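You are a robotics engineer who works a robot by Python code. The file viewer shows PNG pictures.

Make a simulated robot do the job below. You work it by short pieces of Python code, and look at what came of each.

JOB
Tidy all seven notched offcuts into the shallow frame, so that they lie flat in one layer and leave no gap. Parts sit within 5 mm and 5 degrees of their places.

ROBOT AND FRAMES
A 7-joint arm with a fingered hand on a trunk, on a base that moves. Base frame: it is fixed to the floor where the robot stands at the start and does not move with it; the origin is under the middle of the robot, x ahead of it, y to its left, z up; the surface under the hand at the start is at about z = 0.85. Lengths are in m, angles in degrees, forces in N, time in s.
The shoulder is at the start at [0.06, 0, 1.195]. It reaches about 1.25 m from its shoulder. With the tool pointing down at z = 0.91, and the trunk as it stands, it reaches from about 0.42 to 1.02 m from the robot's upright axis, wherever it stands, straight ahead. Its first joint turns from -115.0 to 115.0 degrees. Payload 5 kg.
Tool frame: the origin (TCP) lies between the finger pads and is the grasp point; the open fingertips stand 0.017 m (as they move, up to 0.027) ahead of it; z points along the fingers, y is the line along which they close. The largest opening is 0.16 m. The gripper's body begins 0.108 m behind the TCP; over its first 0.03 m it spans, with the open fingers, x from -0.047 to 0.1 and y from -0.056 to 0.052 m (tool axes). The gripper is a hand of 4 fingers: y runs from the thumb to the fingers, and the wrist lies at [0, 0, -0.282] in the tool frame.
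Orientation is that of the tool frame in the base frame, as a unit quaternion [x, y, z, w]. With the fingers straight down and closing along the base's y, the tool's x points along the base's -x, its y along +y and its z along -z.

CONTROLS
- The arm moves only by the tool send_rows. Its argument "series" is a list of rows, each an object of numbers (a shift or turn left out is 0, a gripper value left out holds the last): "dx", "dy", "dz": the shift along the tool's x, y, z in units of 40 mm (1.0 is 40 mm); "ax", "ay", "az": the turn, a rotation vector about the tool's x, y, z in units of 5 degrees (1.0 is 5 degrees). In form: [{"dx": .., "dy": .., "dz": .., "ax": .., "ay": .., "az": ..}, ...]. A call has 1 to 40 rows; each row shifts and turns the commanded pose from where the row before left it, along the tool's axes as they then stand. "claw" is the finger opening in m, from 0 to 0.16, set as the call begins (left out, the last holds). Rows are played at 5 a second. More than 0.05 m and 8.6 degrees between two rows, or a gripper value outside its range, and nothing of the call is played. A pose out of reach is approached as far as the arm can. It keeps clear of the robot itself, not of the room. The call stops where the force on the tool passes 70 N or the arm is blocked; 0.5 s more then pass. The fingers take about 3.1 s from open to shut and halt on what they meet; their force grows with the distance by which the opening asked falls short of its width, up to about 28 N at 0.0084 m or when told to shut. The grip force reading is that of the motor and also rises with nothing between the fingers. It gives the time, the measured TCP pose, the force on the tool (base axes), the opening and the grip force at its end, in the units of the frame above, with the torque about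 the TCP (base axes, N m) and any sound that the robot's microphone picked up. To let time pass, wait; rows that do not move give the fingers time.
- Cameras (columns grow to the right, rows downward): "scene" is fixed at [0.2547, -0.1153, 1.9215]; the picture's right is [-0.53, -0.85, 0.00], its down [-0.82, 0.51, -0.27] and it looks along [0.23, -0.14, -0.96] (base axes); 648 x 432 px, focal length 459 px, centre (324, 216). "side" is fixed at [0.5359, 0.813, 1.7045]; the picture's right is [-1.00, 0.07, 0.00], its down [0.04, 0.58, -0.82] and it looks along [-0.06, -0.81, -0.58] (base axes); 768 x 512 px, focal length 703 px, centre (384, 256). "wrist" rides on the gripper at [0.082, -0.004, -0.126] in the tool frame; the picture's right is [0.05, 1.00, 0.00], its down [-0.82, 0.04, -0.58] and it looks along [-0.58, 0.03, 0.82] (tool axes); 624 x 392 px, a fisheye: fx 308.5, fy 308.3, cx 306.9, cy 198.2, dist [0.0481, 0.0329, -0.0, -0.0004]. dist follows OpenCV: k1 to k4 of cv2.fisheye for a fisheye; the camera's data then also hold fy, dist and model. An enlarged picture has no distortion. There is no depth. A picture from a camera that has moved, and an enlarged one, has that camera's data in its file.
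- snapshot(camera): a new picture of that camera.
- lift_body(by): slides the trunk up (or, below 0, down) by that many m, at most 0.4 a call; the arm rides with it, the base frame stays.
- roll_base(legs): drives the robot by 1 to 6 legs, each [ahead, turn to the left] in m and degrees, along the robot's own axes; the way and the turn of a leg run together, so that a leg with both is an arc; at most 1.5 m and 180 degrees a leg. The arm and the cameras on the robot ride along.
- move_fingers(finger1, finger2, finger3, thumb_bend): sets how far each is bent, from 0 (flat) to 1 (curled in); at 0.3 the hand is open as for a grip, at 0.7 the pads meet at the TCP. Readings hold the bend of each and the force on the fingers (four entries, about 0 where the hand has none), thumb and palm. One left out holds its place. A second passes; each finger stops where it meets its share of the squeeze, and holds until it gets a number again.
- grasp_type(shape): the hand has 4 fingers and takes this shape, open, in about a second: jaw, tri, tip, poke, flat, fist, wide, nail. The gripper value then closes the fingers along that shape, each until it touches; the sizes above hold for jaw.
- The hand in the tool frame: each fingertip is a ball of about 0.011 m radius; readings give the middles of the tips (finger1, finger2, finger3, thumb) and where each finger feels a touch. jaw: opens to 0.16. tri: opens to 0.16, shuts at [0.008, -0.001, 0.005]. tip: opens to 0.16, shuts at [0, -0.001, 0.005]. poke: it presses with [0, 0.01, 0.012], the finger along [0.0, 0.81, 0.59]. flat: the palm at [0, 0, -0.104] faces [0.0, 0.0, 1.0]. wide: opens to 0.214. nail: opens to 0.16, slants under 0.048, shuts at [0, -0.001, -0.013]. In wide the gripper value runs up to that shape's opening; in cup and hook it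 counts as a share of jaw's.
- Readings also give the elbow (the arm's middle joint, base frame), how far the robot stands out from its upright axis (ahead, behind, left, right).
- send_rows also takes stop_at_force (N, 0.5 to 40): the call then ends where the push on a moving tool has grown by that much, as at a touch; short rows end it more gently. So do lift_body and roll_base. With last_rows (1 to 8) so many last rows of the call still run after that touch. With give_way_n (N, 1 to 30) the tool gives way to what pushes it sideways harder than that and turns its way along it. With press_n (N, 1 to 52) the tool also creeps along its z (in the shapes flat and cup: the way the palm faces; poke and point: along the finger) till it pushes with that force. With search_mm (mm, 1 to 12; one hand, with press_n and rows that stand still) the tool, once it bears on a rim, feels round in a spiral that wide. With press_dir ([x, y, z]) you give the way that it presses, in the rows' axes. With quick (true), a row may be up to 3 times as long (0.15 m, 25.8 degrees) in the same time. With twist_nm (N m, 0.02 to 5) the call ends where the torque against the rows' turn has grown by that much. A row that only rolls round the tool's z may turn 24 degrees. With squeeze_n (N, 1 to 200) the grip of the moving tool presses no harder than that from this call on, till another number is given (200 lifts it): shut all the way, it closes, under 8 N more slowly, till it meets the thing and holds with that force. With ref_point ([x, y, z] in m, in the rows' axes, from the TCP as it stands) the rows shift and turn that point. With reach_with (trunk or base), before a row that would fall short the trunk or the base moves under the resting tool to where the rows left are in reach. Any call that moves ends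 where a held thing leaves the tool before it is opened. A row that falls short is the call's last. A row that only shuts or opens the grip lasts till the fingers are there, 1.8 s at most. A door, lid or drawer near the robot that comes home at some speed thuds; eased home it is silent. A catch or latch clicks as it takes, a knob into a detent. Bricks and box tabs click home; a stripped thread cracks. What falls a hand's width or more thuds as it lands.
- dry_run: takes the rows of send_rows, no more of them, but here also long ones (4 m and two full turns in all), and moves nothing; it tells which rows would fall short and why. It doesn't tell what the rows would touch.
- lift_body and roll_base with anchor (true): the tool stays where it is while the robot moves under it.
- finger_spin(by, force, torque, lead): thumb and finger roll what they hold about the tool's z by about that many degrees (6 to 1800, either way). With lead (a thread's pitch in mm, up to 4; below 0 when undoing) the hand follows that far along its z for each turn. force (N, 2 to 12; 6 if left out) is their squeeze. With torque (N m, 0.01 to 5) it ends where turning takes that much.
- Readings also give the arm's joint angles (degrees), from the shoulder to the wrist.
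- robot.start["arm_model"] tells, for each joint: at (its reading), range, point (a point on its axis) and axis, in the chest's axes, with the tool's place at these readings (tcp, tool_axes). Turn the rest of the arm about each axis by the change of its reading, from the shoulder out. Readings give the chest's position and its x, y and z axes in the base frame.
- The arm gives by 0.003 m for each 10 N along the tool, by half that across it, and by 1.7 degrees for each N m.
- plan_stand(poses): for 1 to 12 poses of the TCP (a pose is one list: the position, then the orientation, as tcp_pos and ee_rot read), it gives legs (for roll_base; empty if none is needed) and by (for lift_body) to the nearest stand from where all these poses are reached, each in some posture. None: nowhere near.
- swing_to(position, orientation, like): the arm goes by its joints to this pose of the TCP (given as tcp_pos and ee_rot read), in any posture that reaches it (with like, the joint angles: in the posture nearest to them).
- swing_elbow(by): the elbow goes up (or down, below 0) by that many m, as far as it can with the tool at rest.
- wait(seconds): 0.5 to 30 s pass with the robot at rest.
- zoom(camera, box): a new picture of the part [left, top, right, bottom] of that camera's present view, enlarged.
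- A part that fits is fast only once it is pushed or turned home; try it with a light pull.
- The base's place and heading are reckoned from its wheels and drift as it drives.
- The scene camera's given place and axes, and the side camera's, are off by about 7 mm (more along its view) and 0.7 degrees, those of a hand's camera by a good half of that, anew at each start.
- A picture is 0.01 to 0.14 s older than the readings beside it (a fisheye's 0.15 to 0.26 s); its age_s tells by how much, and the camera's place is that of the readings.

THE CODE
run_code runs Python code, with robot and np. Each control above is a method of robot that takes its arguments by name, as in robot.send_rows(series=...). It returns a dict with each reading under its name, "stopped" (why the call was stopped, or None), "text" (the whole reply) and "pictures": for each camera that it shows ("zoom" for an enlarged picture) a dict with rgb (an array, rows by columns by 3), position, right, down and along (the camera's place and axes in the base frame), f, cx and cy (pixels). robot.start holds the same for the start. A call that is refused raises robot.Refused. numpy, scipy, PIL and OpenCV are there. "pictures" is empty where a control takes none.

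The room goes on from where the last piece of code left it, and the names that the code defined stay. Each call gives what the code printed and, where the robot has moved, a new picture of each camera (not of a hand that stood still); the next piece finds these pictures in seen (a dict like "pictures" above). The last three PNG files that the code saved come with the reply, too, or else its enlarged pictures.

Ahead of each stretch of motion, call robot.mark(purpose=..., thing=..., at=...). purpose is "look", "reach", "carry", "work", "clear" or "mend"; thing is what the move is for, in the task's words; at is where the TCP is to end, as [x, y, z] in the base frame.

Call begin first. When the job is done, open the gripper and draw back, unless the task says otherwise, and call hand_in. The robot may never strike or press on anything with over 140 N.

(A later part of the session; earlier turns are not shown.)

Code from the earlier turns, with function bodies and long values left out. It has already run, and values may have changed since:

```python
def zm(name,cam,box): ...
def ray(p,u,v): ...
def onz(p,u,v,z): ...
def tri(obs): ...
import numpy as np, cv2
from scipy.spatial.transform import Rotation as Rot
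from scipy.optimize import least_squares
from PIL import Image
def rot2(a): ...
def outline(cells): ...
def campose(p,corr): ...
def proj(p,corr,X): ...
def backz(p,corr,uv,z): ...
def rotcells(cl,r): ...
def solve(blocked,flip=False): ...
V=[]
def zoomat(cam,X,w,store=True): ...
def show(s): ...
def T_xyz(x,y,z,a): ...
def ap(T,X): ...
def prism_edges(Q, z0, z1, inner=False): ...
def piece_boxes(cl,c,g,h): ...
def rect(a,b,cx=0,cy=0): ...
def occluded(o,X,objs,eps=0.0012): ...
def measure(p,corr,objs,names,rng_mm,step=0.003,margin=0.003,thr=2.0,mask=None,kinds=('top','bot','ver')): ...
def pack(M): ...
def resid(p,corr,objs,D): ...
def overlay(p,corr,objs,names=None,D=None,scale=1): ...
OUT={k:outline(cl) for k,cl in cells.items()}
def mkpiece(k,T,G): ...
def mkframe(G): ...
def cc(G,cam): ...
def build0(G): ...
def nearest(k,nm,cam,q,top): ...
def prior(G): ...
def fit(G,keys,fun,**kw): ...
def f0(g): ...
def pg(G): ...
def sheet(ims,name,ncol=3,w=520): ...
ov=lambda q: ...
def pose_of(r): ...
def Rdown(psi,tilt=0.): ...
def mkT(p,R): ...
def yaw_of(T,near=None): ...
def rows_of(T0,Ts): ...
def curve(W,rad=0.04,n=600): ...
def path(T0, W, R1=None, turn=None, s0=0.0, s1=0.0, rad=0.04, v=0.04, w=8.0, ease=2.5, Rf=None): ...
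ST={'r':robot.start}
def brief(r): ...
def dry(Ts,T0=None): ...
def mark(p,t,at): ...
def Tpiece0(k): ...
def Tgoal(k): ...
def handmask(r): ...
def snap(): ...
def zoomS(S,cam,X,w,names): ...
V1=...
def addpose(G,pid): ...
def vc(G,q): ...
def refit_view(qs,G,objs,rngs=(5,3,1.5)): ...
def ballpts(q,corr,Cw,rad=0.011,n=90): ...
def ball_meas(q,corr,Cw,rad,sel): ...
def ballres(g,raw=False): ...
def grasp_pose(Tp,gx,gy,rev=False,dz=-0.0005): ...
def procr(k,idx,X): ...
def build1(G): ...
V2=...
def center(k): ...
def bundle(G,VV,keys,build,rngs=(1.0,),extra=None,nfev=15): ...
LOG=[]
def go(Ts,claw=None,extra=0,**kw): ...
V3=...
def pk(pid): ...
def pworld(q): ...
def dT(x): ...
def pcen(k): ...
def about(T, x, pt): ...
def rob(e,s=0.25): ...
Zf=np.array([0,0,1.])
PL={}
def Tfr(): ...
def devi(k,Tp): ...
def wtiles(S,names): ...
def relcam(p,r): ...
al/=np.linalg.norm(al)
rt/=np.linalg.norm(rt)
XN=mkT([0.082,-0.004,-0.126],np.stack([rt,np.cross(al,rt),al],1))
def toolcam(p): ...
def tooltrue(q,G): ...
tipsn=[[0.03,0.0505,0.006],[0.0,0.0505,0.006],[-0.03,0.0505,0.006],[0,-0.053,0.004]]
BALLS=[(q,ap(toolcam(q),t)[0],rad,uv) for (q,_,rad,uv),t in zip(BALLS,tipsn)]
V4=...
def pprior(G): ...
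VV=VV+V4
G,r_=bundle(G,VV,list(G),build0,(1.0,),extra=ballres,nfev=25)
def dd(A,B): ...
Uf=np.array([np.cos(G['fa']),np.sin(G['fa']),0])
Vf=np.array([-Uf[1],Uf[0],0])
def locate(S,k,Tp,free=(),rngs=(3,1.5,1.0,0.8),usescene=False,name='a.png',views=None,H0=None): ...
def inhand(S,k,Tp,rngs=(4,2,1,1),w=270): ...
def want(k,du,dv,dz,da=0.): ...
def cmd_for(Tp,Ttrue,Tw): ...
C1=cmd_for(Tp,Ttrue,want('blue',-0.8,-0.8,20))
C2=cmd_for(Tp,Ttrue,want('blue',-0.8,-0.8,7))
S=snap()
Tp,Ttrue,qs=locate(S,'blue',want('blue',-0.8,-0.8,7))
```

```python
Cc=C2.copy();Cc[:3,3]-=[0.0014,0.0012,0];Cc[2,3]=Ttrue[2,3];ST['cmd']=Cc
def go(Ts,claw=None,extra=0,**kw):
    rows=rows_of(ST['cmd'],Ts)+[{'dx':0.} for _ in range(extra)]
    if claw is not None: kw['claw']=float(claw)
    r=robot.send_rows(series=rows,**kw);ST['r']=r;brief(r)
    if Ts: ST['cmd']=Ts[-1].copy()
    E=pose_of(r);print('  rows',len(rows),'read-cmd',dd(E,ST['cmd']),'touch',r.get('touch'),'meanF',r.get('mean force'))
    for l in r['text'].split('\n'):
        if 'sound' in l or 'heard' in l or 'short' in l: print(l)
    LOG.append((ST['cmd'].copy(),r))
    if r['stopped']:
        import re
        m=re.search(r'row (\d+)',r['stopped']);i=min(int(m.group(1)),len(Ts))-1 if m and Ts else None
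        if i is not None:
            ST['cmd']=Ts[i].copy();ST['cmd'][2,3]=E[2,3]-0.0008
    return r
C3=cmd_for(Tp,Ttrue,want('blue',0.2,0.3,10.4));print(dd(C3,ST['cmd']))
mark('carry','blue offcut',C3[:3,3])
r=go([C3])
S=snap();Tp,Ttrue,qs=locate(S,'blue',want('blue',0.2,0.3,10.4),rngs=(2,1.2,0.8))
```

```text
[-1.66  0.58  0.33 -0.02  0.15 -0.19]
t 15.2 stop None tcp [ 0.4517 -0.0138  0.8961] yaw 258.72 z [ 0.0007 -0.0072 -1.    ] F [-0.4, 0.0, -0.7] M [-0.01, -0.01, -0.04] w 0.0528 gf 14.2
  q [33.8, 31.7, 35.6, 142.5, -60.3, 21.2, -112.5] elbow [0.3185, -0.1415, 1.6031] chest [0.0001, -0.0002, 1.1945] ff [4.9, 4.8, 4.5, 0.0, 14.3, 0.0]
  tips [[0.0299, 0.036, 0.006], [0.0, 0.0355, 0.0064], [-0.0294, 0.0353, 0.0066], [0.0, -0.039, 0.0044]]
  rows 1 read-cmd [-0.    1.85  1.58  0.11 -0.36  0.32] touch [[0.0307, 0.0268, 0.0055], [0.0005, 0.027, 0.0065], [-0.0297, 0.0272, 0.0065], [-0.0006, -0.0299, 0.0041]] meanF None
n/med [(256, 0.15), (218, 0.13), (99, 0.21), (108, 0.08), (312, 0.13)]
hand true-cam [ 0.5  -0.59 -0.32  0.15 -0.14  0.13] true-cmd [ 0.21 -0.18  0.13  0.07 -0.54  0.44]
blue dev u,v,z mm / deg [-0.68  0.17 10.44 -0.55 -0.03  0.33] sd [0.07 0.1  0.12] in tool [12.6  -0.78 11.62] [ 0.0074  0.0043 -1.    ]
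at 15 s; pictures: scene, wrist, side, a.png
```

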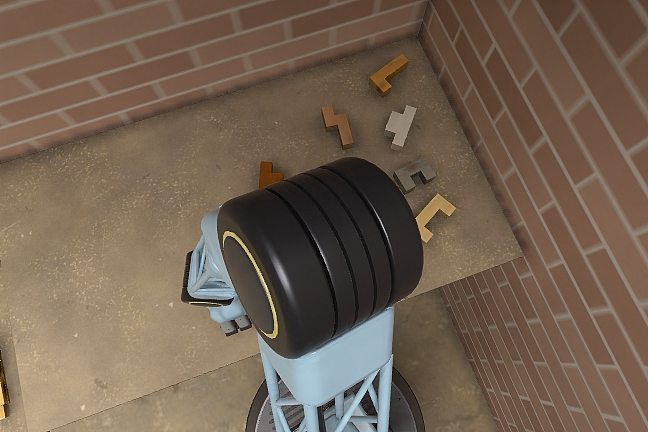

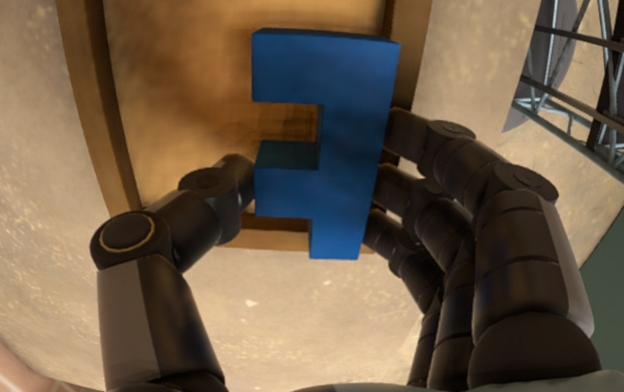

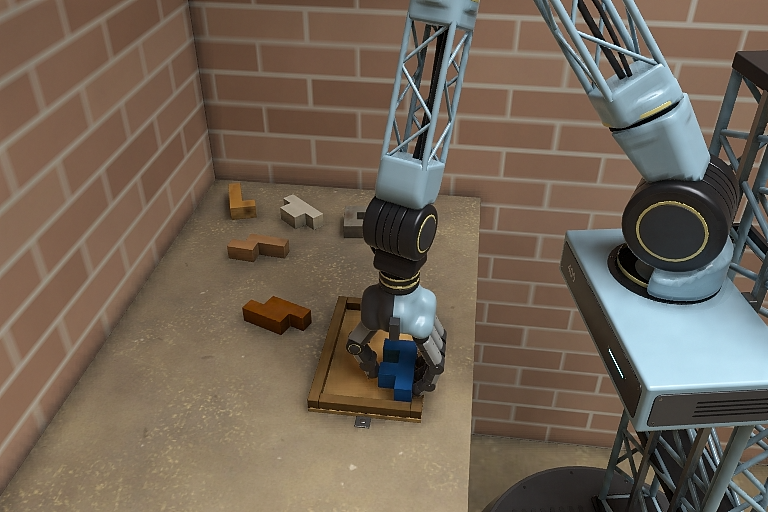

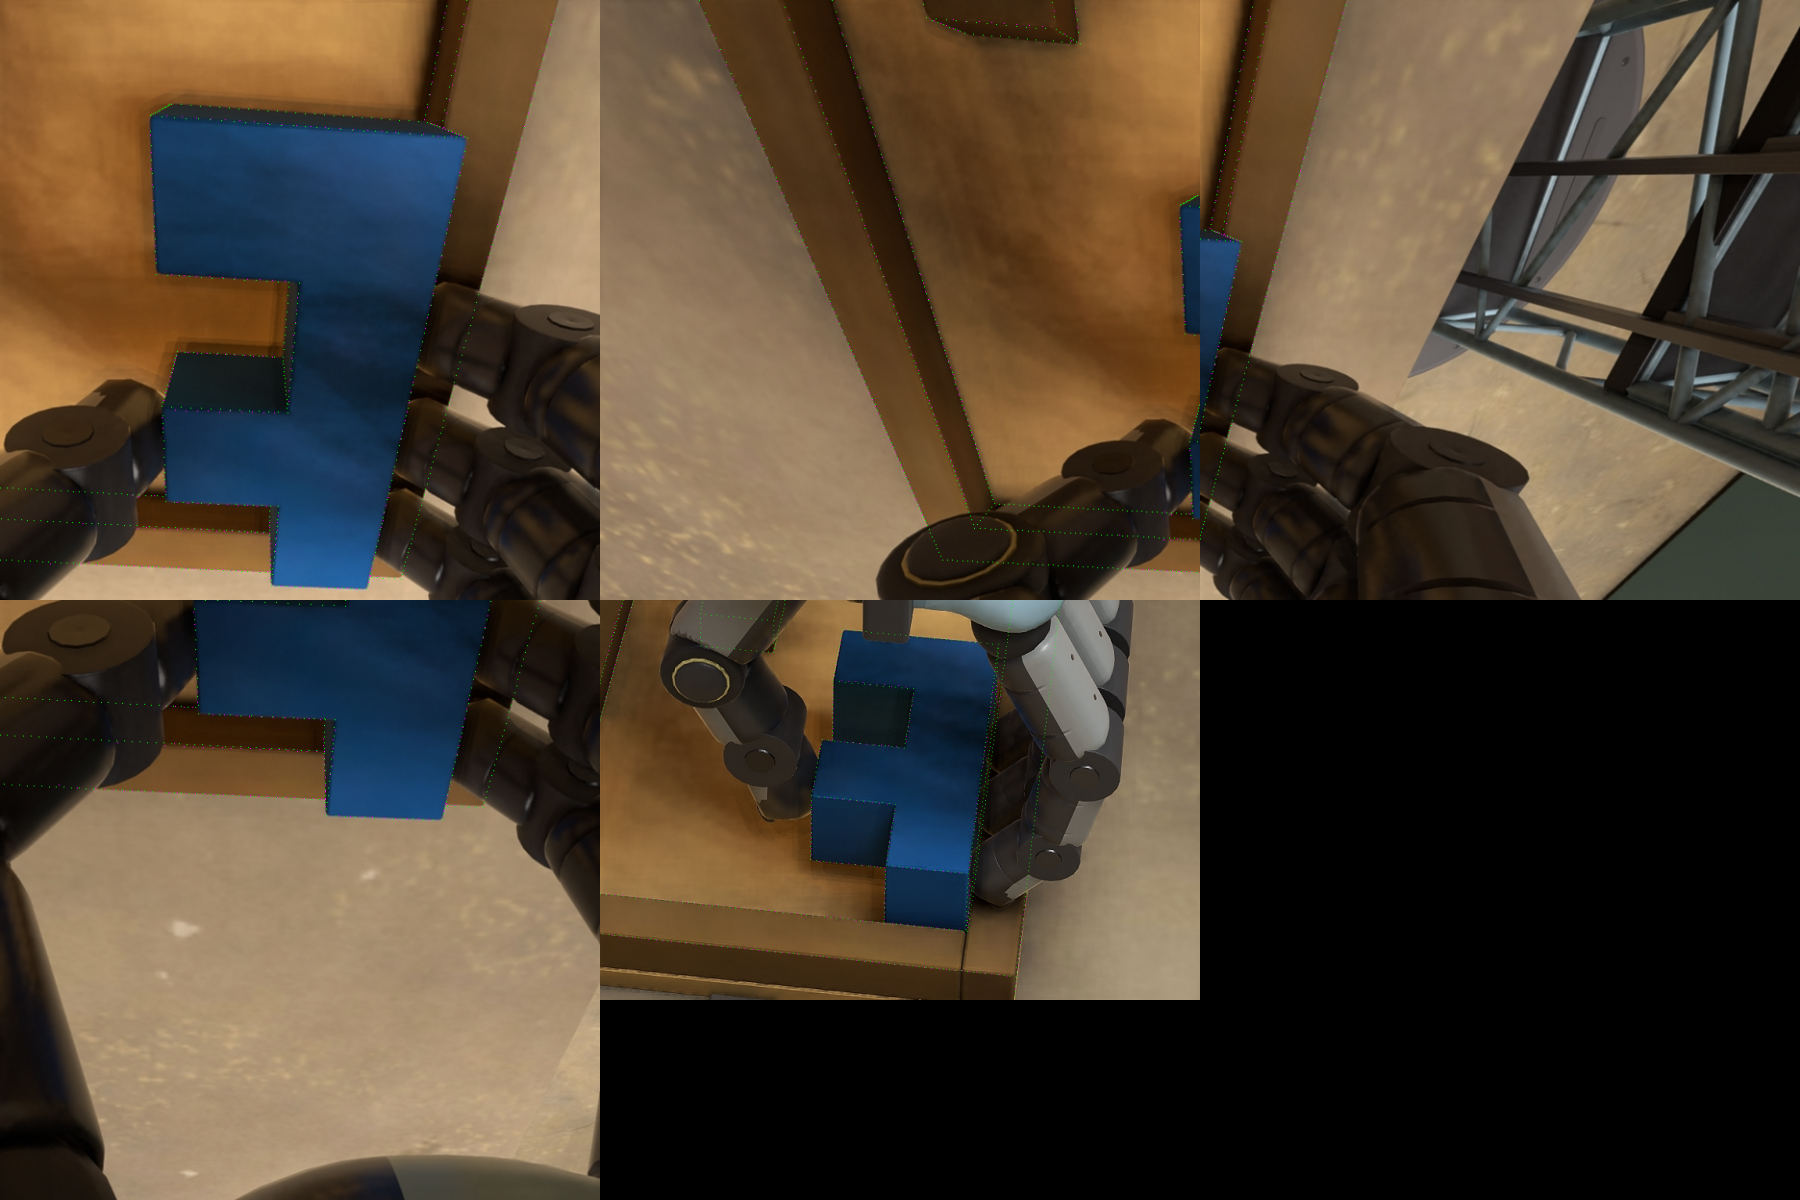

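```python
mark('clear','blue offcut',ST['cmd'][:3,3])
r=go([],claw=0.07,extra=1)
PL['blue']=want('blue',-0.5,0.2,0,0.2)
S=snap();_,Ttrue,qs=locate(S,None,None,free=['blue'],rngs=(3,2,1.2,0.8))
```

```text
t 16.6 stop None tcp [ 0.4519 -0.0139  0.896 ] yaw 258.56 z [ 0.0017 -0.0115 -0.9999] F [-0.1, 0.1, 0.4] M [-0.01, 0.0, 0.0] w 0.0698 gf 0.0
  q [33.7, 31.7, 35.6, 142.4, -60.3, 21.3, -112.5] elbow [0.3185, -0.1415, 1.6031] chest [0.0002, -0.0003, 1.1946] ff [0.1, 0.0, 0.1, 0.1, 0.0, 0.1]
  tips [[0.0303, 0.0445, 0.0059], [-0.0005, 0.0447, 0.0065], [-0.0298, 0.0451, 0.0067], [-0.0001, -0.0481, 0.0042]]
  rows 1 read-cmd [ 0.2   1.75  1.48 -0.14 -0.42  0.16] touch None meanF [0.04, 0.1, -0.23]
n/med [(301, 0.1), (209, 0.08), (92, 0.21), (144, 0.13), (393, 0.11)]
hand true-cam [0.35 0.2  0.15 0.   0.28 0.  ] true-cmd [ 0.21  0.51  0.43 -0.13 -0.08  0.29]
 placed blue [0.99 0.02 0.43]
at 17 s; pictures: scene, wrist, side, a.png
```

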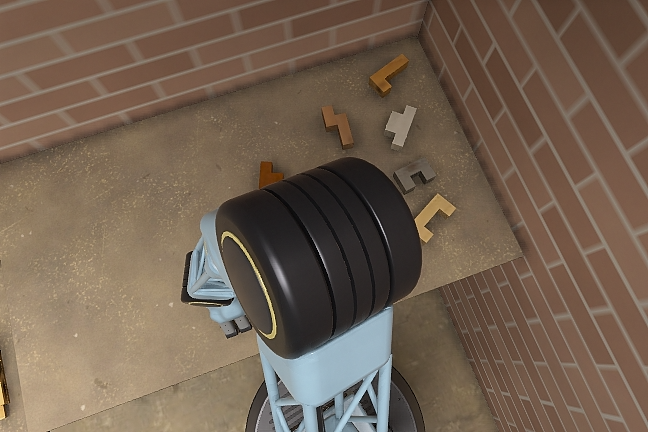

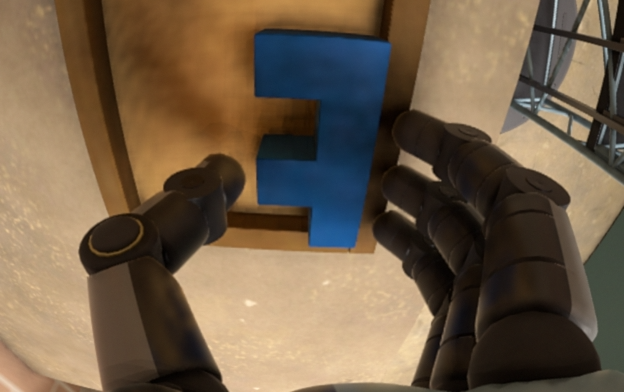

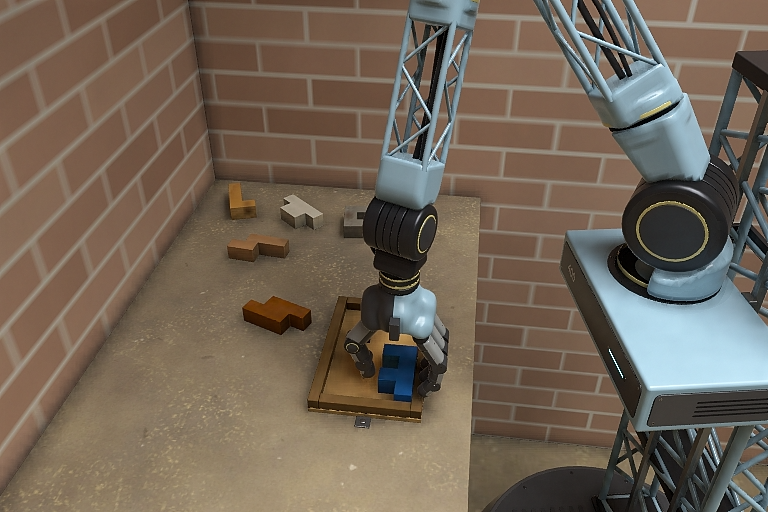

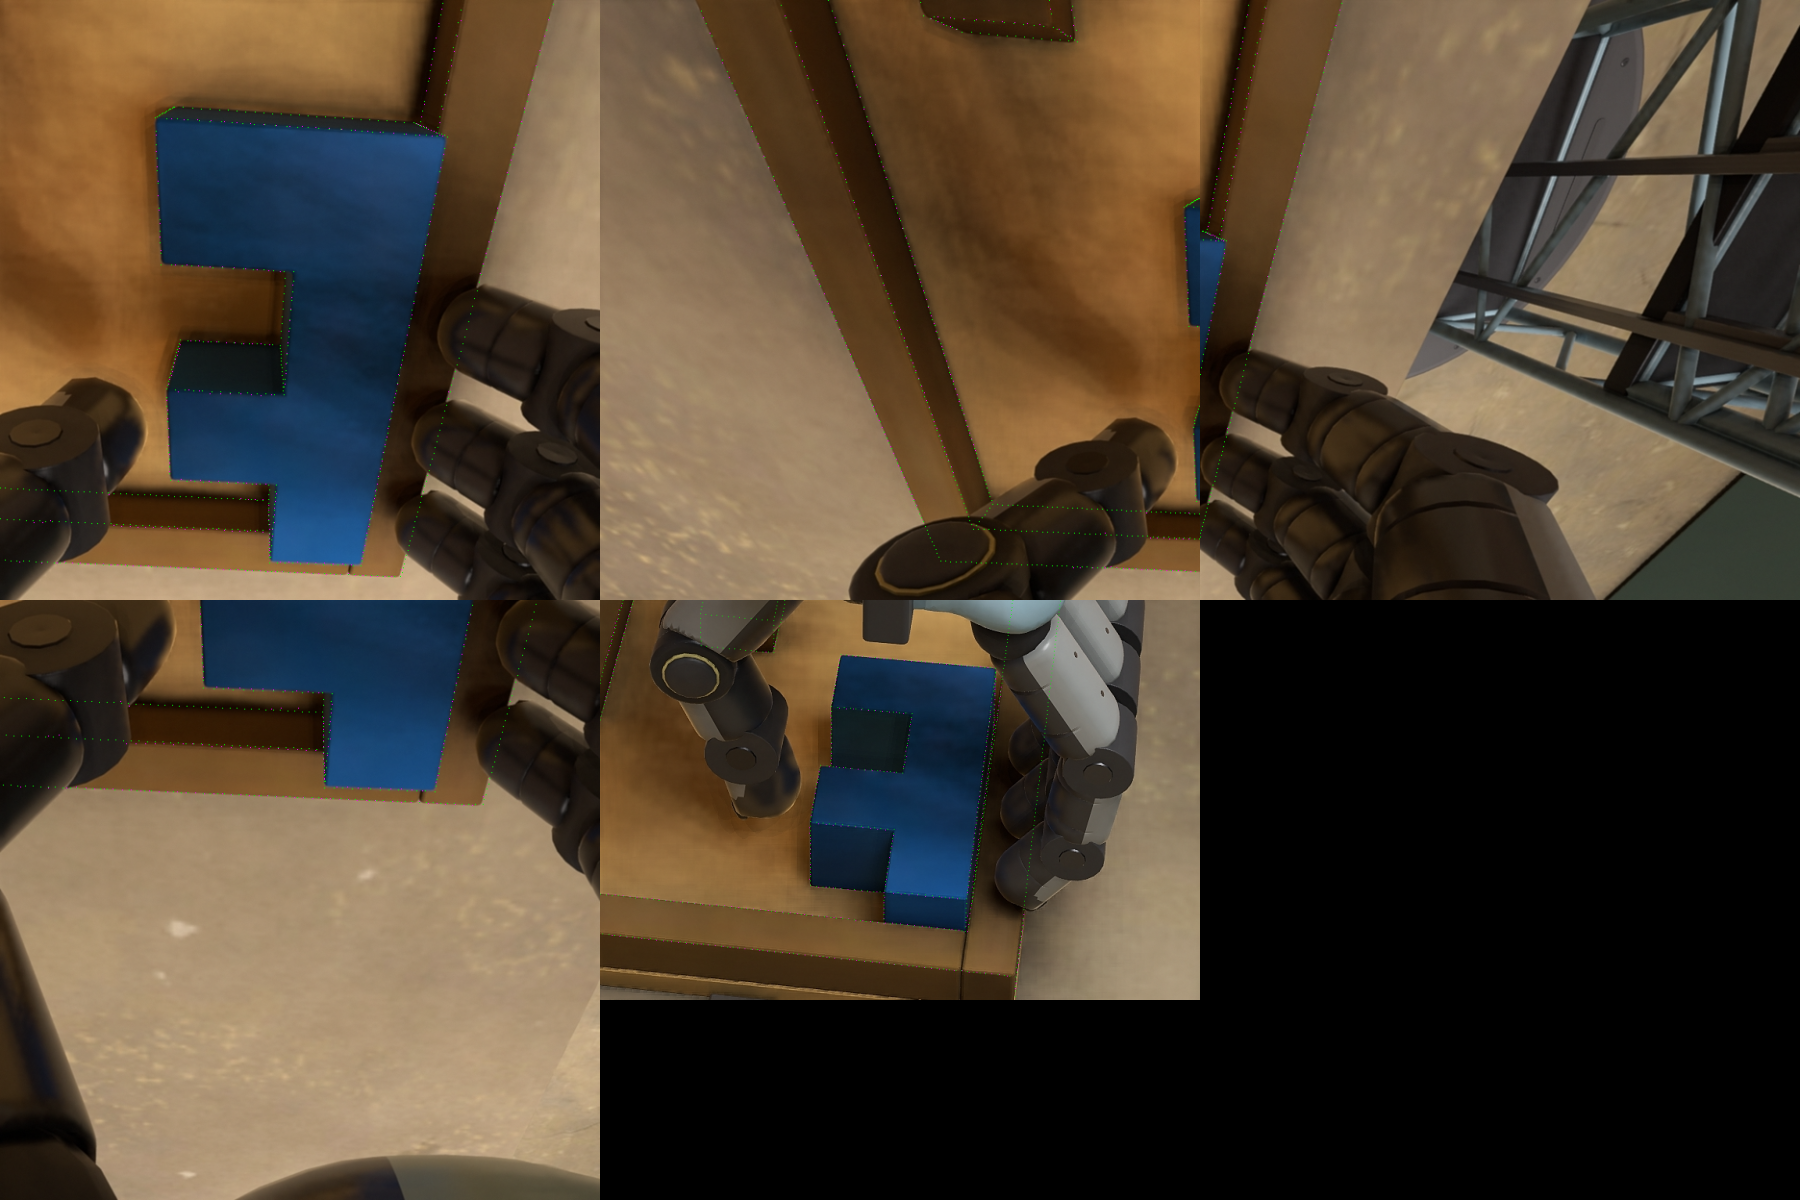

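```python
c=G['c'];g=G['g'];h=G['h']
Tr=Tpiece0('red');psi=np.degrees(G['red_a'])-90
gp=ap(Tr,[1.5*c,g+0.0095,0.020])[0]       # pinch point on row 0
def pinch(gp,psi,tilt):
    R=Rdown(psi,tilt);return mkT(gp-R@[0,-0.001,0.005],R)
Tg=pinch(gp,psi,-45);print(psi,Tg[:3,3])
hov=Tg[:3,3]-Tg[:3,2]*0.05+[0,0,0.03]
T0=ST['cmd'];p0=T0[:3,3]
A=path(T0,[[p0[0],p0[1],0.975],[hov[0],hov[1],0.985],hov],Tg[:3,:3],turn=psi-yaw_of(T0,258),s0=0.035,s1=0.01,rad=0.05,v=0.04,w=8.2,ease=2.5)
print(len(A))
B=[Tg,pinch(gp+[0,0,0.04],psi,0),pinch(gp+[0,0,0.03],psi,45)]
print(robot.dry_run(series=rows_of(T0,A+B))['text'])
```

```text
56.91644350281743 [ 0.6829 -0.1974  0.8708]
29
every row is in reach
fingertips at the last pose, as now bent (base frame): [[0.732, -0.204, 0.919], [0.72, -0.222, 0.898], [0.709, -0.24, 0.877], [0.641, -0.173, 0.899]]
at 17 s; pictures: scene, wrist, side
```

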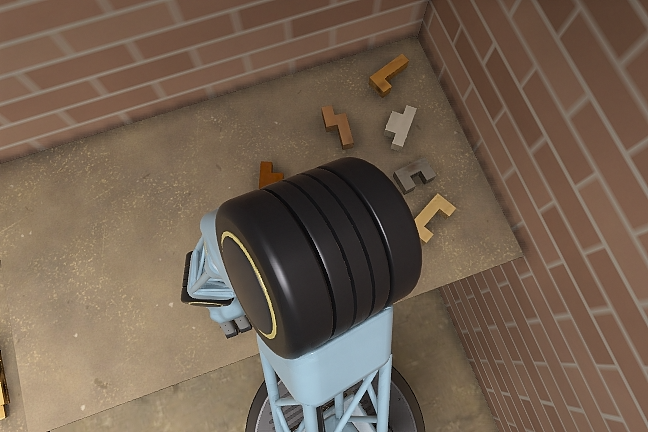

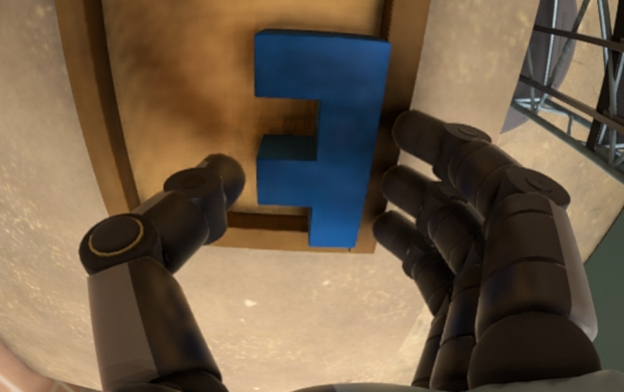

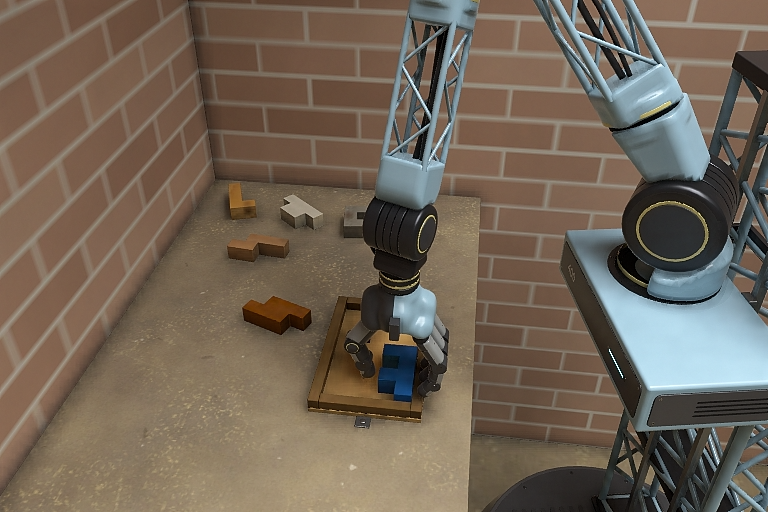

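```python
mark('reach','red offcut',Tg[:3,3])
r=go(A,claw=0.16)
r=robot.grasp_type(shape='tip');ST['r']=r;brief(r);print(r['bend'])
```

```text
t 23.6 stop None tcp [ 0.7029 -0.1663  0.9389] yaw 56.91 z [-0.3863 -0.59   -0.709 ] F [0.0, 0.2, 0.1] M [0.02, -0.02, -0.04] w 0.1598 gf 0.1
  q [-24.0, 59.4, -37.4, 87.6, -7.5, 63.9, 33.3] elbow [0.4801, 0.1586, 1.4199] chest [0.0002, -0.0002, 1.1947] ff [0.1, 0.0, 0.1, 0.1, 0.1, 0.0]
  tips [[0.0302, 0.0908, 0.0068], [-0.0006, 0.0901, 0.0068], [-0.03, 0.0901, 0.0059], [-0.0005, -0.0932, 0.004]]
  rows 29 read-cmd [ 0.7   1.44  2.71  0.19  0.01 -0.01] touch None meanF None
t 24.5 stop None tcp [ 0.7032 -0.1663  0.9385] yaw 57.16 z [-0.3835 -0.5904 -0.7102] F [1.0, -0.3, -0.7] M [-0.01, 0.0, 0.01] w 0.1599 gf 0.0
  q [-24.0, 59.3, -37.4, 87.6, -7.5, 63.7, 33.3] elbow [0.4808, 0.1569, 1.418] chest [0.0003, -0.0002, 1.1947] ff [0.1, 0.0, 0.1, 0.0, 0.0, 0.1]
  tips [[0.0307, 0.1248, -0.0134], [-0.0006, 0.0901, 0.0068], [-0.03, 0.1215, -0.0133], [-0.0005, -0.0932, 0.004]]
[0.03, 0.3, 0.04, 0.23]
at 24 s; pictures: scene, wrist, side
```

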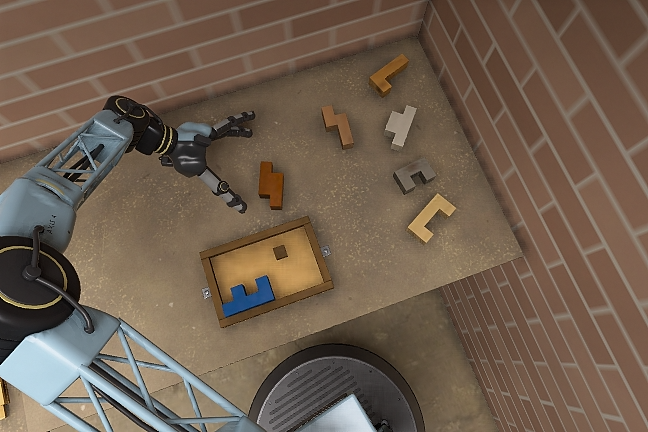

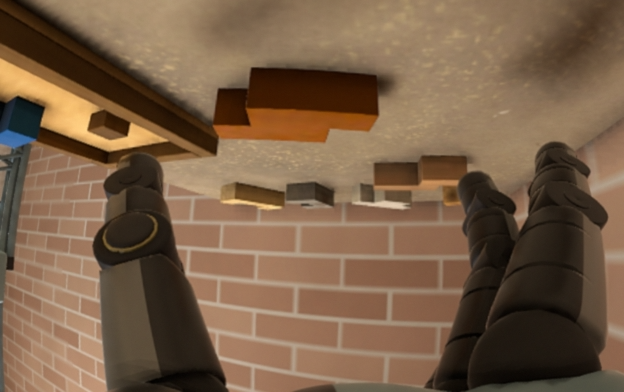

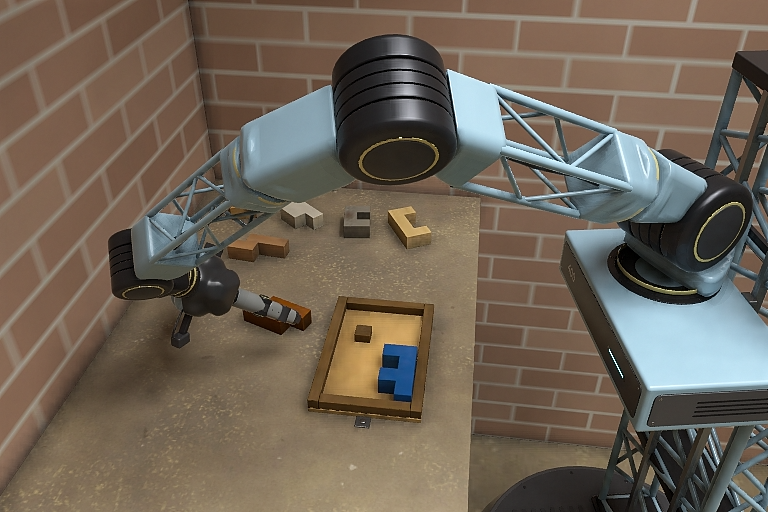

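```python
def findpiece(S,k,T,cams=('wrist','side'),rngs=(3,1.5,1.0),name='a.png',others={},ww=220):
    # planar pose of a resting piece (fixed cameras) and true hand pose (hand camera)
    cen=ap(T,pcen(k))[0];Tc=toolcam(S['wrist']);tcp=Tc[:3,3]
    qs=[zoomS(S,cam,cen,{'wrist':ww,'side':128,'scene':108}[cam],[k]) for cam in cams]
    pc=mkpiece(k,T,G);pc['A']=np.array([e[0] for e in pc['edges']]);pc['B']=np.array([e[1] for e in pc['edges']])
    oth={n:mkpiece(n,t,G) for n,t in others.items()}
    def model(x): return dict(oth,**{k:dict(pc,T=about(T,np.r_[x[6:8],0,0,0,x[8]]*1e-3,cen))})
    def corr(q,x):
        c0=cc(G,q['cam'])
        if q['cam']!='wrist': return c0
        R=campose(q,np.zeros(6))[1];w=x[3:6]*1e-3
        return c0+np.r_[R.T@(x[:3]*1e-3+np.cross(w,q['position']-tcp)),R.T@w]
    x=np.zeros(9);sg=np.r_[[1.0]*3,[3]*3,5,5,50]
    for rng in rngs:
        ob=model(x)
        for q in qs: q['D']=pack(measure(q,corr(q,x),ob,[k],rng,step=0.0025,mask=q['mask'],thr=1.2))
        r=least_squares(lambda x:np.r_[np.concatenate([rob(resid(q,corr(q,x),model(x),q['D']),0.2) for q in qs]),x/sg],x,max_nfev=20);x=r.x
    ob=model(x);Tt=about(Tc,x[:6]*1e-3,tcp)
    print(k,'n/med',[(len(e),round(float(np.median(np.abs(e))),2)) for e in [resid(q,corr(q,x),ob,q['D']) for q in qs] if len(e)],'moved',x[6:8].round(2),np.degrees(x[8]*1e-3).round(2))
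    print('hand true-cam',dd(Tt,Tc),'true-cmd',dd(Tt,ST['cmd']))
    sheet([overlay(q,corr(q,x),ob,D=q['D']) for q in qs],name,3,560)
    return ob[k]['T'],Tt
S=snap();Tr,Ttrue=findpiece(S,'red',Tpiece0('red'),cams=('wrist','scene'))
```

```text
red n/med [(195, 0.08), (194, 0.13)] moved [ 0.   -0.02] 0.03
hand true-cam [ 2.62  2.31 -1.86  0.19 -0.07  0.03] true-cmd [ 1.49  2.3  -0.72  0.36 -0.06  0.13]
at 24 s; pictures: a.png
```

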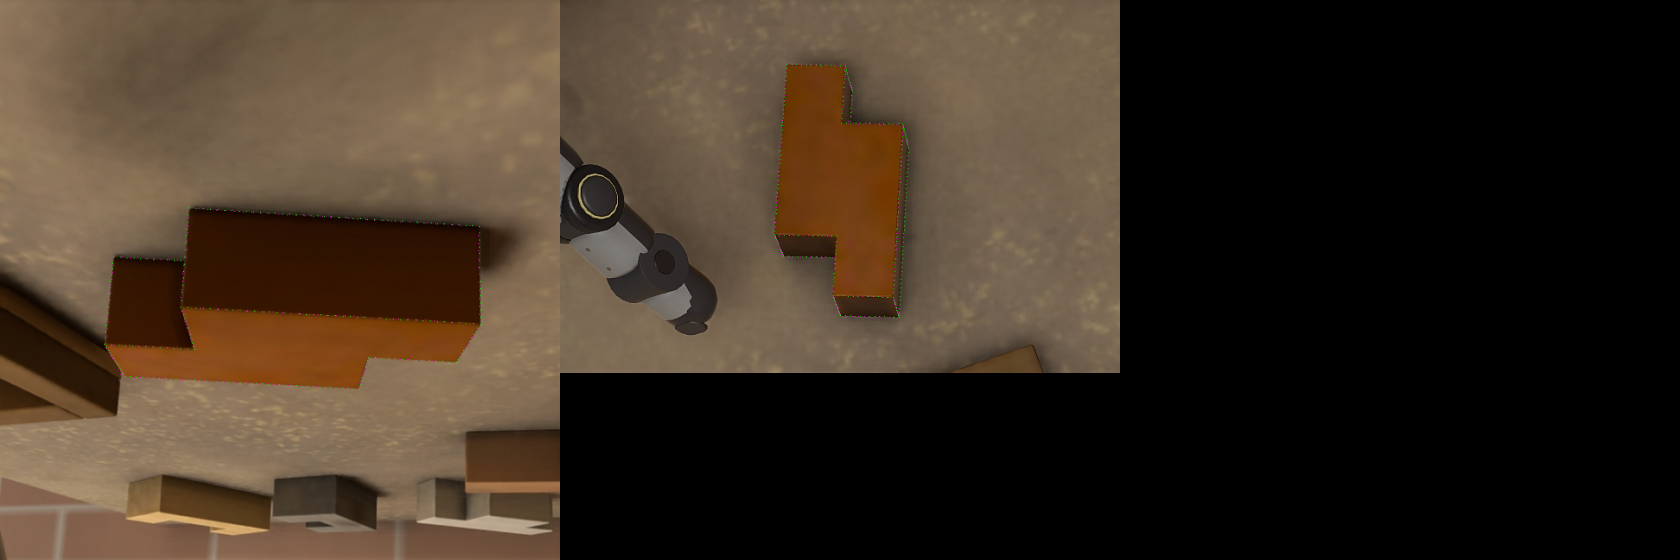

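```python
gpl=np.array([1.5*c,g+0.010,0.021]);gp=ap(Tr,gpl)[0]
off=(Ttrue[:3,3]-ST['cmd'][:3,3])*np.array([1,1,0.5])
Tg=pinch(gp-off,psi,-38)
mark('reach','red offcut',Tg[:3,3])
A=path(ST['cmd'],[Tg[:3,3]+[0.002,0.003,0.025],Tg[:3,3]],Tg[:3,:3],s1=0.02,v=0.016,ease=2)
r=go(A,claw=0.106)
S=snap();Tr,Ttrue=findpiece(S,'red',Tr,cams=('wrist','scene'),ww=260)
print('pinch in piece',ap(np.linalg.inv(Tr)@Ttrue,[0,-0.001,0.005])*1000,gpl*1000)
print('tips world',ap(Ttrue,r['fingertips']))
```

```text
t 26.3 stop None tcp [ 0.6808 -0.1978  0.8729] yaw 57.14 z [-0.331  -0.5161 -0.79  ] F [-0.5, 0.0, 0.2] M [0.01, 0.03, 0.01] w 0.106 gf 0.0
  q [-19.3, 59.7, -34.5, 93.0, -4.6, 52.0, 31.5] elbow [0.4916, 0.1235, 1.4158] chest [0.0002, -0.0003, 1.1947] ff [0.1, 0.0, 0.1, 0.0, 0.0, 0.0]
  tips [[0.0296, 0.1229, -0.0132], [0.0005, 0.0627, 0.0059], [-0.0296, 0.1247, -0.0157], [0.0001, -0.0667, 0.0039]]
  rows 7 read-cmd [-0.09  2.67  0.3   0.08 -0.22  0.22] touch None meanF None
red n/med [(172, 0.08), (195, 0.15)] moved [-0.01 -0.01] 0.02
hand true-cam [ 2.51  1.97 -2.69  0.16 -0.    0.03] true-cmd [ 1.21  3.55 -1.9   0.31 -0.14  0.19]
pinch in piece [[44.4085  9.7208 19.4432]] [43.5185 10.6416 21.    ]
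tips world [[ 0.8024 -0.2372  0.863 ]
 [ 0.733  -0.2337  0.8657]
 [ 0.7793 -0.2763  0.9011]
 [ 0.6248 -0.1626  0.8676]]
at 26 s; pictures: scene, wrist, side, a.png
```

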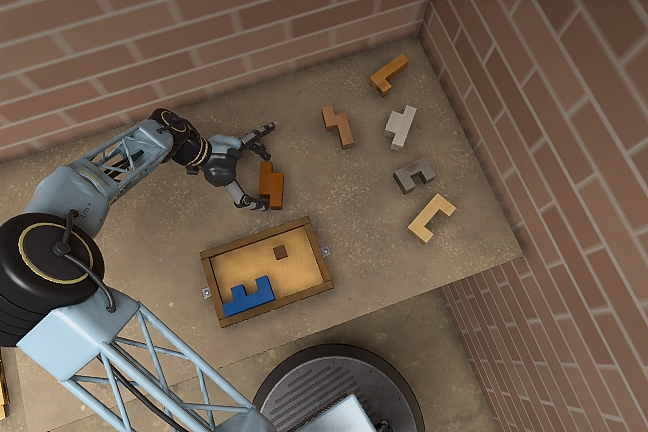

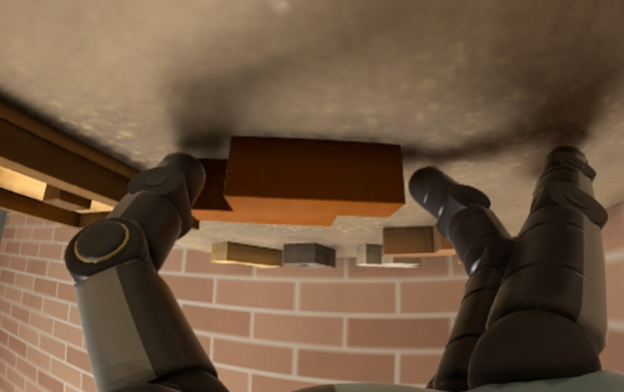

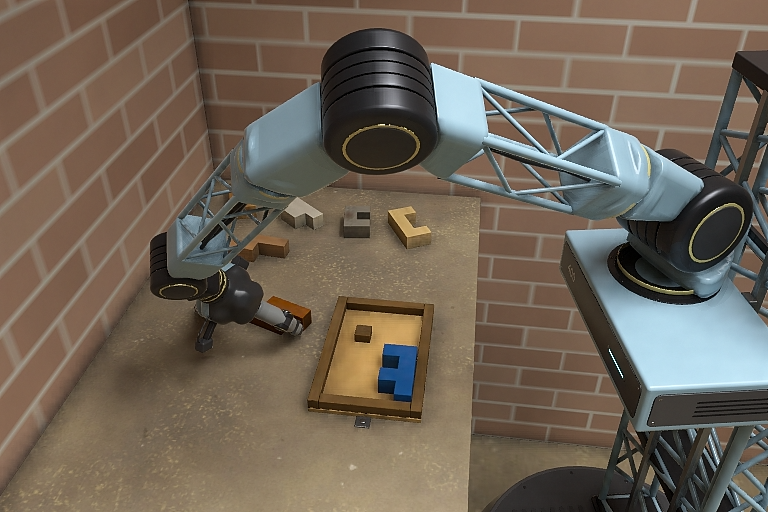

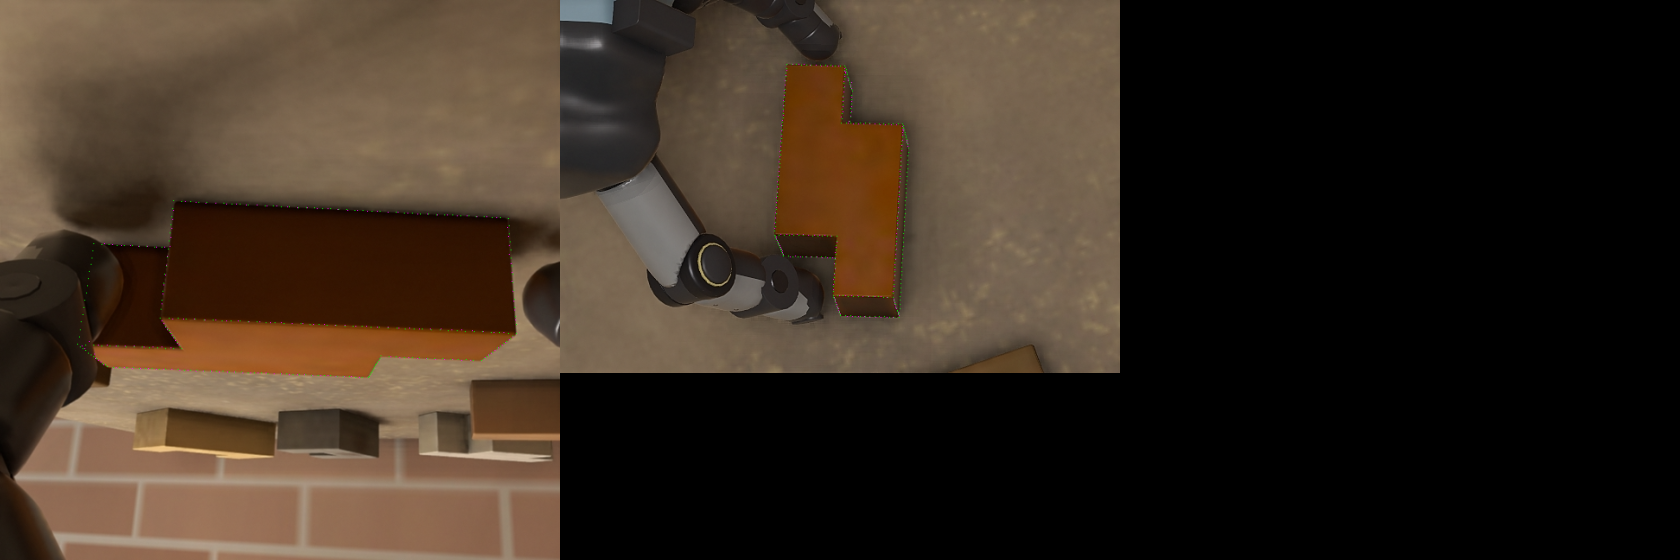

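```python
r=go([],claw=0.0,extra=1,squeeze_n=22)
S=snap();H,im=inhand(S,'red',Tr);Image.fromarray(im).save('a.png')
def corners(k):
    P,N=OUT[k];Q=P*G['c']+N*G['g'];return np.r_[np.c_[Q,np.zeros(len(Q))],np.c_[Q,np.full(len(Q),G['h'])]]
PIN=np.array([0,-0.001,0.005])
def stroke(k,H,C0,ang,dxy=(0,0),yaw=0.,lift=0.012,endgap=0.004,n=16):
    X=ap(H,corners(k))-PIN;p0=ap(C0,PIN)[0];R0=C0[:3,:3];s0=-(X@R0.T)[:,2].min()
    ts=np.arange(1,n+1)/n;u_=np.clip((ts-0.04)/0.94,0,1)
    gs=np.linspace(0,1,200);sp=np.minimum(1,np.minimum(gs,1-gs)/0.22+0.02);cu=np.cumsum(sp);cu=(cu-cu[0])/(cu[-1]-cu[0])
    f=np.interp(u_,gs,cu);out=[]
    for t,a in zip(ts,f):
        R=Rot.from_rotvec([0,0,np.radians(yaw*a)]).as_matrix()@R0@Rot.from_rotvec([0,np.radians(ang*a),0]).as_matrix()
        sup=-(X@R.T)[:,2].min();m=lift*np.sin(np.pi*t)**0.7*(t<1)+endgap*t if t<1 else endgap
        p=p0+np.r_[np.array(dxy)*a,sup-s0+m];out.append(mkT(p-R@PIN,R))
    return out
assert 0.078<r['grip_width']<0.088
A=stroke('red',H,ST['cmd'],90);print(np.array([[*ap(T,PIN)[0]] for T in A]).round(4)[:,2],max(abs(x['ay']) for x in rows_of(ST['cmd'],A))*5)
mark('work','red offcut',A[-1][:3,3])
r=go(A)
```

```text
t 28.4 stop None tcp [ 0.6826 -0.1973  0.8733] yaw 56.93 z [-0.3313 -0.5168 -0.7894] F [1.2, -0.4, 1.8] M [-0.08, -0.29, -0.02] w 0.0789 gf 22.2
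  q [-19.4, 59.6, -34.5, 93.1, -4.6, 51.8, 31.6] elbow [0.4904, 0.1273, 1.412] chest [0.0002, -0.0002, 1.1947] ff [2.3, 21.0, 0.1, 0.0, 20.9, 0.0]
  tips [[0.0295, 0.1112, -0.0037], [-0.0001, 0.0488, 0.0061], [-0.0302, 0.1115, -0.0035], [-0.0008, -0.0556, 0.0043]]
  rows 1 read-cmd [ 1.71  3.17  0.7  -0.07 -0.34  0.01] touch [[0.0362, 0.1114, 0.003], [0.0, 0.0401, 0.0065], None, [0.0001, -0.0459, 0.0038]] meanF [0.13, 0.04, 0.18]
inhand n 178 med 0.06650254851708727 centre in tool mm [-12.9489 -16.6194  20.4824] axes x [-0.0101 -0.9999  0.0108] z [-0.6098 -0.0024 -0.7926]
[0.8727 0.877  0.8828 0.8898 0.8966 0.9024 0.9072 0.9109 0.9134 0.9147 0.9148 0.9136 0.9113 0.9084 0.9055 0.9017] 7.587199999999999
t 32.0 stop None tcp [ 0.6789 -0.2044  0.9061] yaw 57.33 z [ 0.4275  0.6611 -0.6167] F [0.3, -0.8, 0.0] M [0.01, -0.03, 0.06] w 0.0915 gf 22.3
  q [47.5, 50.3, 12.0, 106.7, 60.6, 50.6, -57.9] elbow [0.3452, -0.2955, 1.4797] chest [-0.0005, 0.0004, 1.1935] ff [0.0, 20.7, 0.0, 0.0, 20.7, 0.0]
  tips [[0.0308, 0.0957, 0.0036], [-0.0001, 0.0488, 0.0061], [-0.0301, 0.0948, 0.0051], [-0.0008, -0.0556, 0.0043]]
  rows 16 read-cmd [ 1.84  1.95  1.32 -0.21 -0.19  0.41] touch [None, [0.0002, 0.0395, 0.0062], None, [0.0001, -0.0455, 0.0042]] meanF None
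at 32 s; pictures: scene, wrist, side, a.png
```

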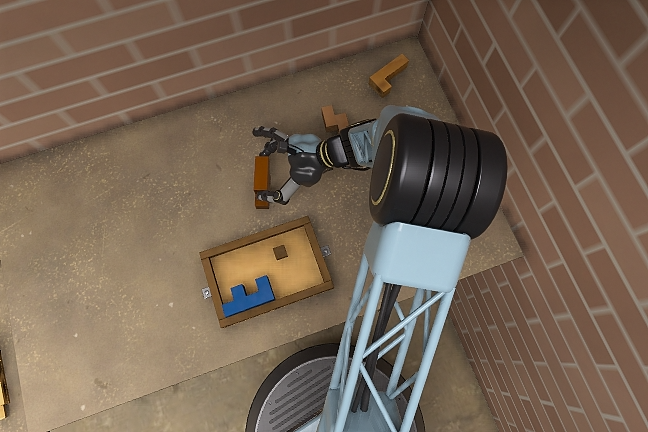

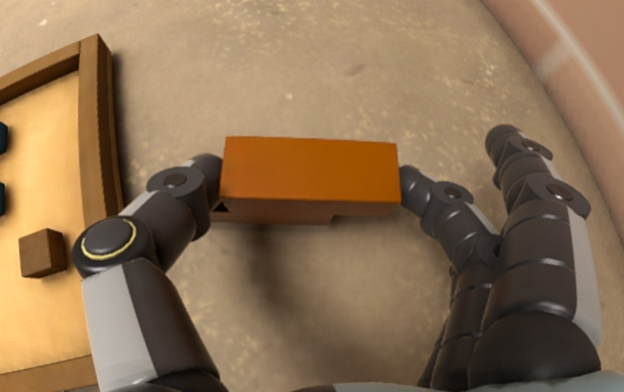

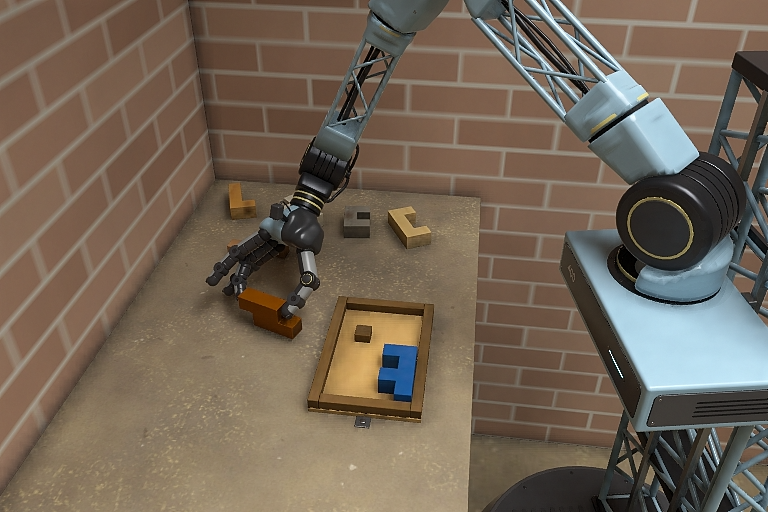

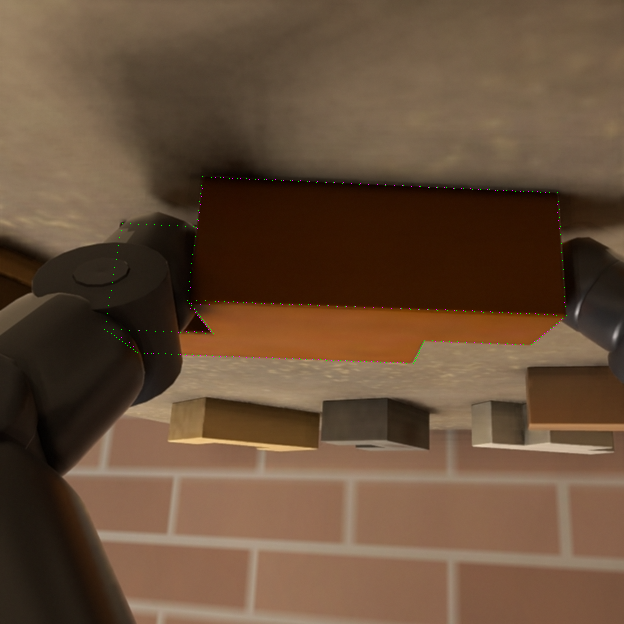

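```python
def held(S,k,H,cams=('wrist','side','scene'),rngs=(3,1.5,1.0),name='a.png',others={},ww=260):
    Tc=toolcam(S['wrist']);tcp=Tc[:3,3];T=Tc@H;cen=ap(T,pcen(k))[0]
    qs=[zoomS(S,cam,cen,{'wrist':ww,'side':128,'scene':108}[cam],[k]) for cam in cams]
    pc=mkpiece(k,T,G);pc['A']=np.array([e[0] for e in pc['edges']]);pc['B']=np.array([e[1] for e in pc['edges']])
    oth={n:mkpiece(n,t,G) for n,t in others.items()}
    def model(x): return dict(oth,**{k:dict(pc,T=about(about(T,x[6:12]*1e-3,cen),x[:6]*1e-3,tcp))})
    def corr(q,x):
        c0=cc(G,q['cam'])
        if q['cam']!='wrist': return c0
        R=campose(q,np.zeros(6))[1];w=x[3:6]*1e-3
        return c0+np.r_[R.T@(x[:3]*1e-3+np.cross(w,q['position']-tcp)),R.T@w]
    x=np.zeros(12);sg=np.r_[[2.0]*3,[4]*3,[2]*3,[30]*3]
    for rng in rngs:
        ob=model(x)
        for q in qs: q['D']=pack(measure(q,corr(q,x),ob,[k],rng,step=0.0025,mask=q['mask'],thr=1.2))
        r=least_squares(lambda x:np.r_[np.concatenate([rob(resid(q,corr(q,x),model(x),q['D']),0.2) for q in qs]),x/sg],x,max_nfev=20);x=r.x
    ob=model(x);Tt=about(Tc,x[:6]*1e-3,tcp);Tp=ob[k]['T']
    print(k,'n/med',[(len(e),round(float(np.median(np.abs(e))),2)) for e in [resid(q,corr(q,x),ob,q['D']) for q in qs] if len(e)],'slip',x[6:9].round(2),np.degrees(x[9:]*1e-3).round(2))
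    print('hand true-cam',dd(Tt,Tc),'true-cmd',dd(Tt,ST['cmd']));print('z row',Tp[2,:3],'lowest',(ap(Tp,corners(k))[:,2].min()-G['zt'])*1000)
    sheet([overlay(q,corr(q,x),ob,D=q['D']) for q in qs],name,3,560)
    return Tp,Tt
def rest(k,Tp):
    zr=Tp[2,:3];i=np.argmax(np.abs(zr));a=Tp[:3,i]*np.sign(zr[i]);w=np.cross(a,[0,0,1]);w=w/max(np.linalg.norm(w),1e-9)*np.arccos(min(a[2],1))
    T=about(Tp,np.r_[0,0,0,w],ap(Tp,pcen(k))[0]);T[2,3]+=G['zt']-ap(T,corners(k))[:,2].min();return T
S=snap();Tp,Ttrue=held(S,'red',H,rngs=(4,2,1,1))
Tw=rest('red',Tp);C1=cmd_for(Tp,Ttrue,Tw);print(dd(C1,ST['cmd']))
```

```text
red n/med [(144, 0.12), (212, 0.22), (162, 0.21)] slip [-0.7  -0.34  0.75] [0.6  1.02 0.61]
hand true-cam [ 1.27 -0.47 -0.64 -0.08  0.1  -0.06] true-cmd [ 1.04  0.34 -0.09 -0.26  0.02  0.32]
z row [ 0.0039 -0.9999  0.0122] lowest 6.59184045393002
[-0.22 -0.18 -6.92  0.47 -0.56 -0.  ]
at 32 s; pictures: a.png
```

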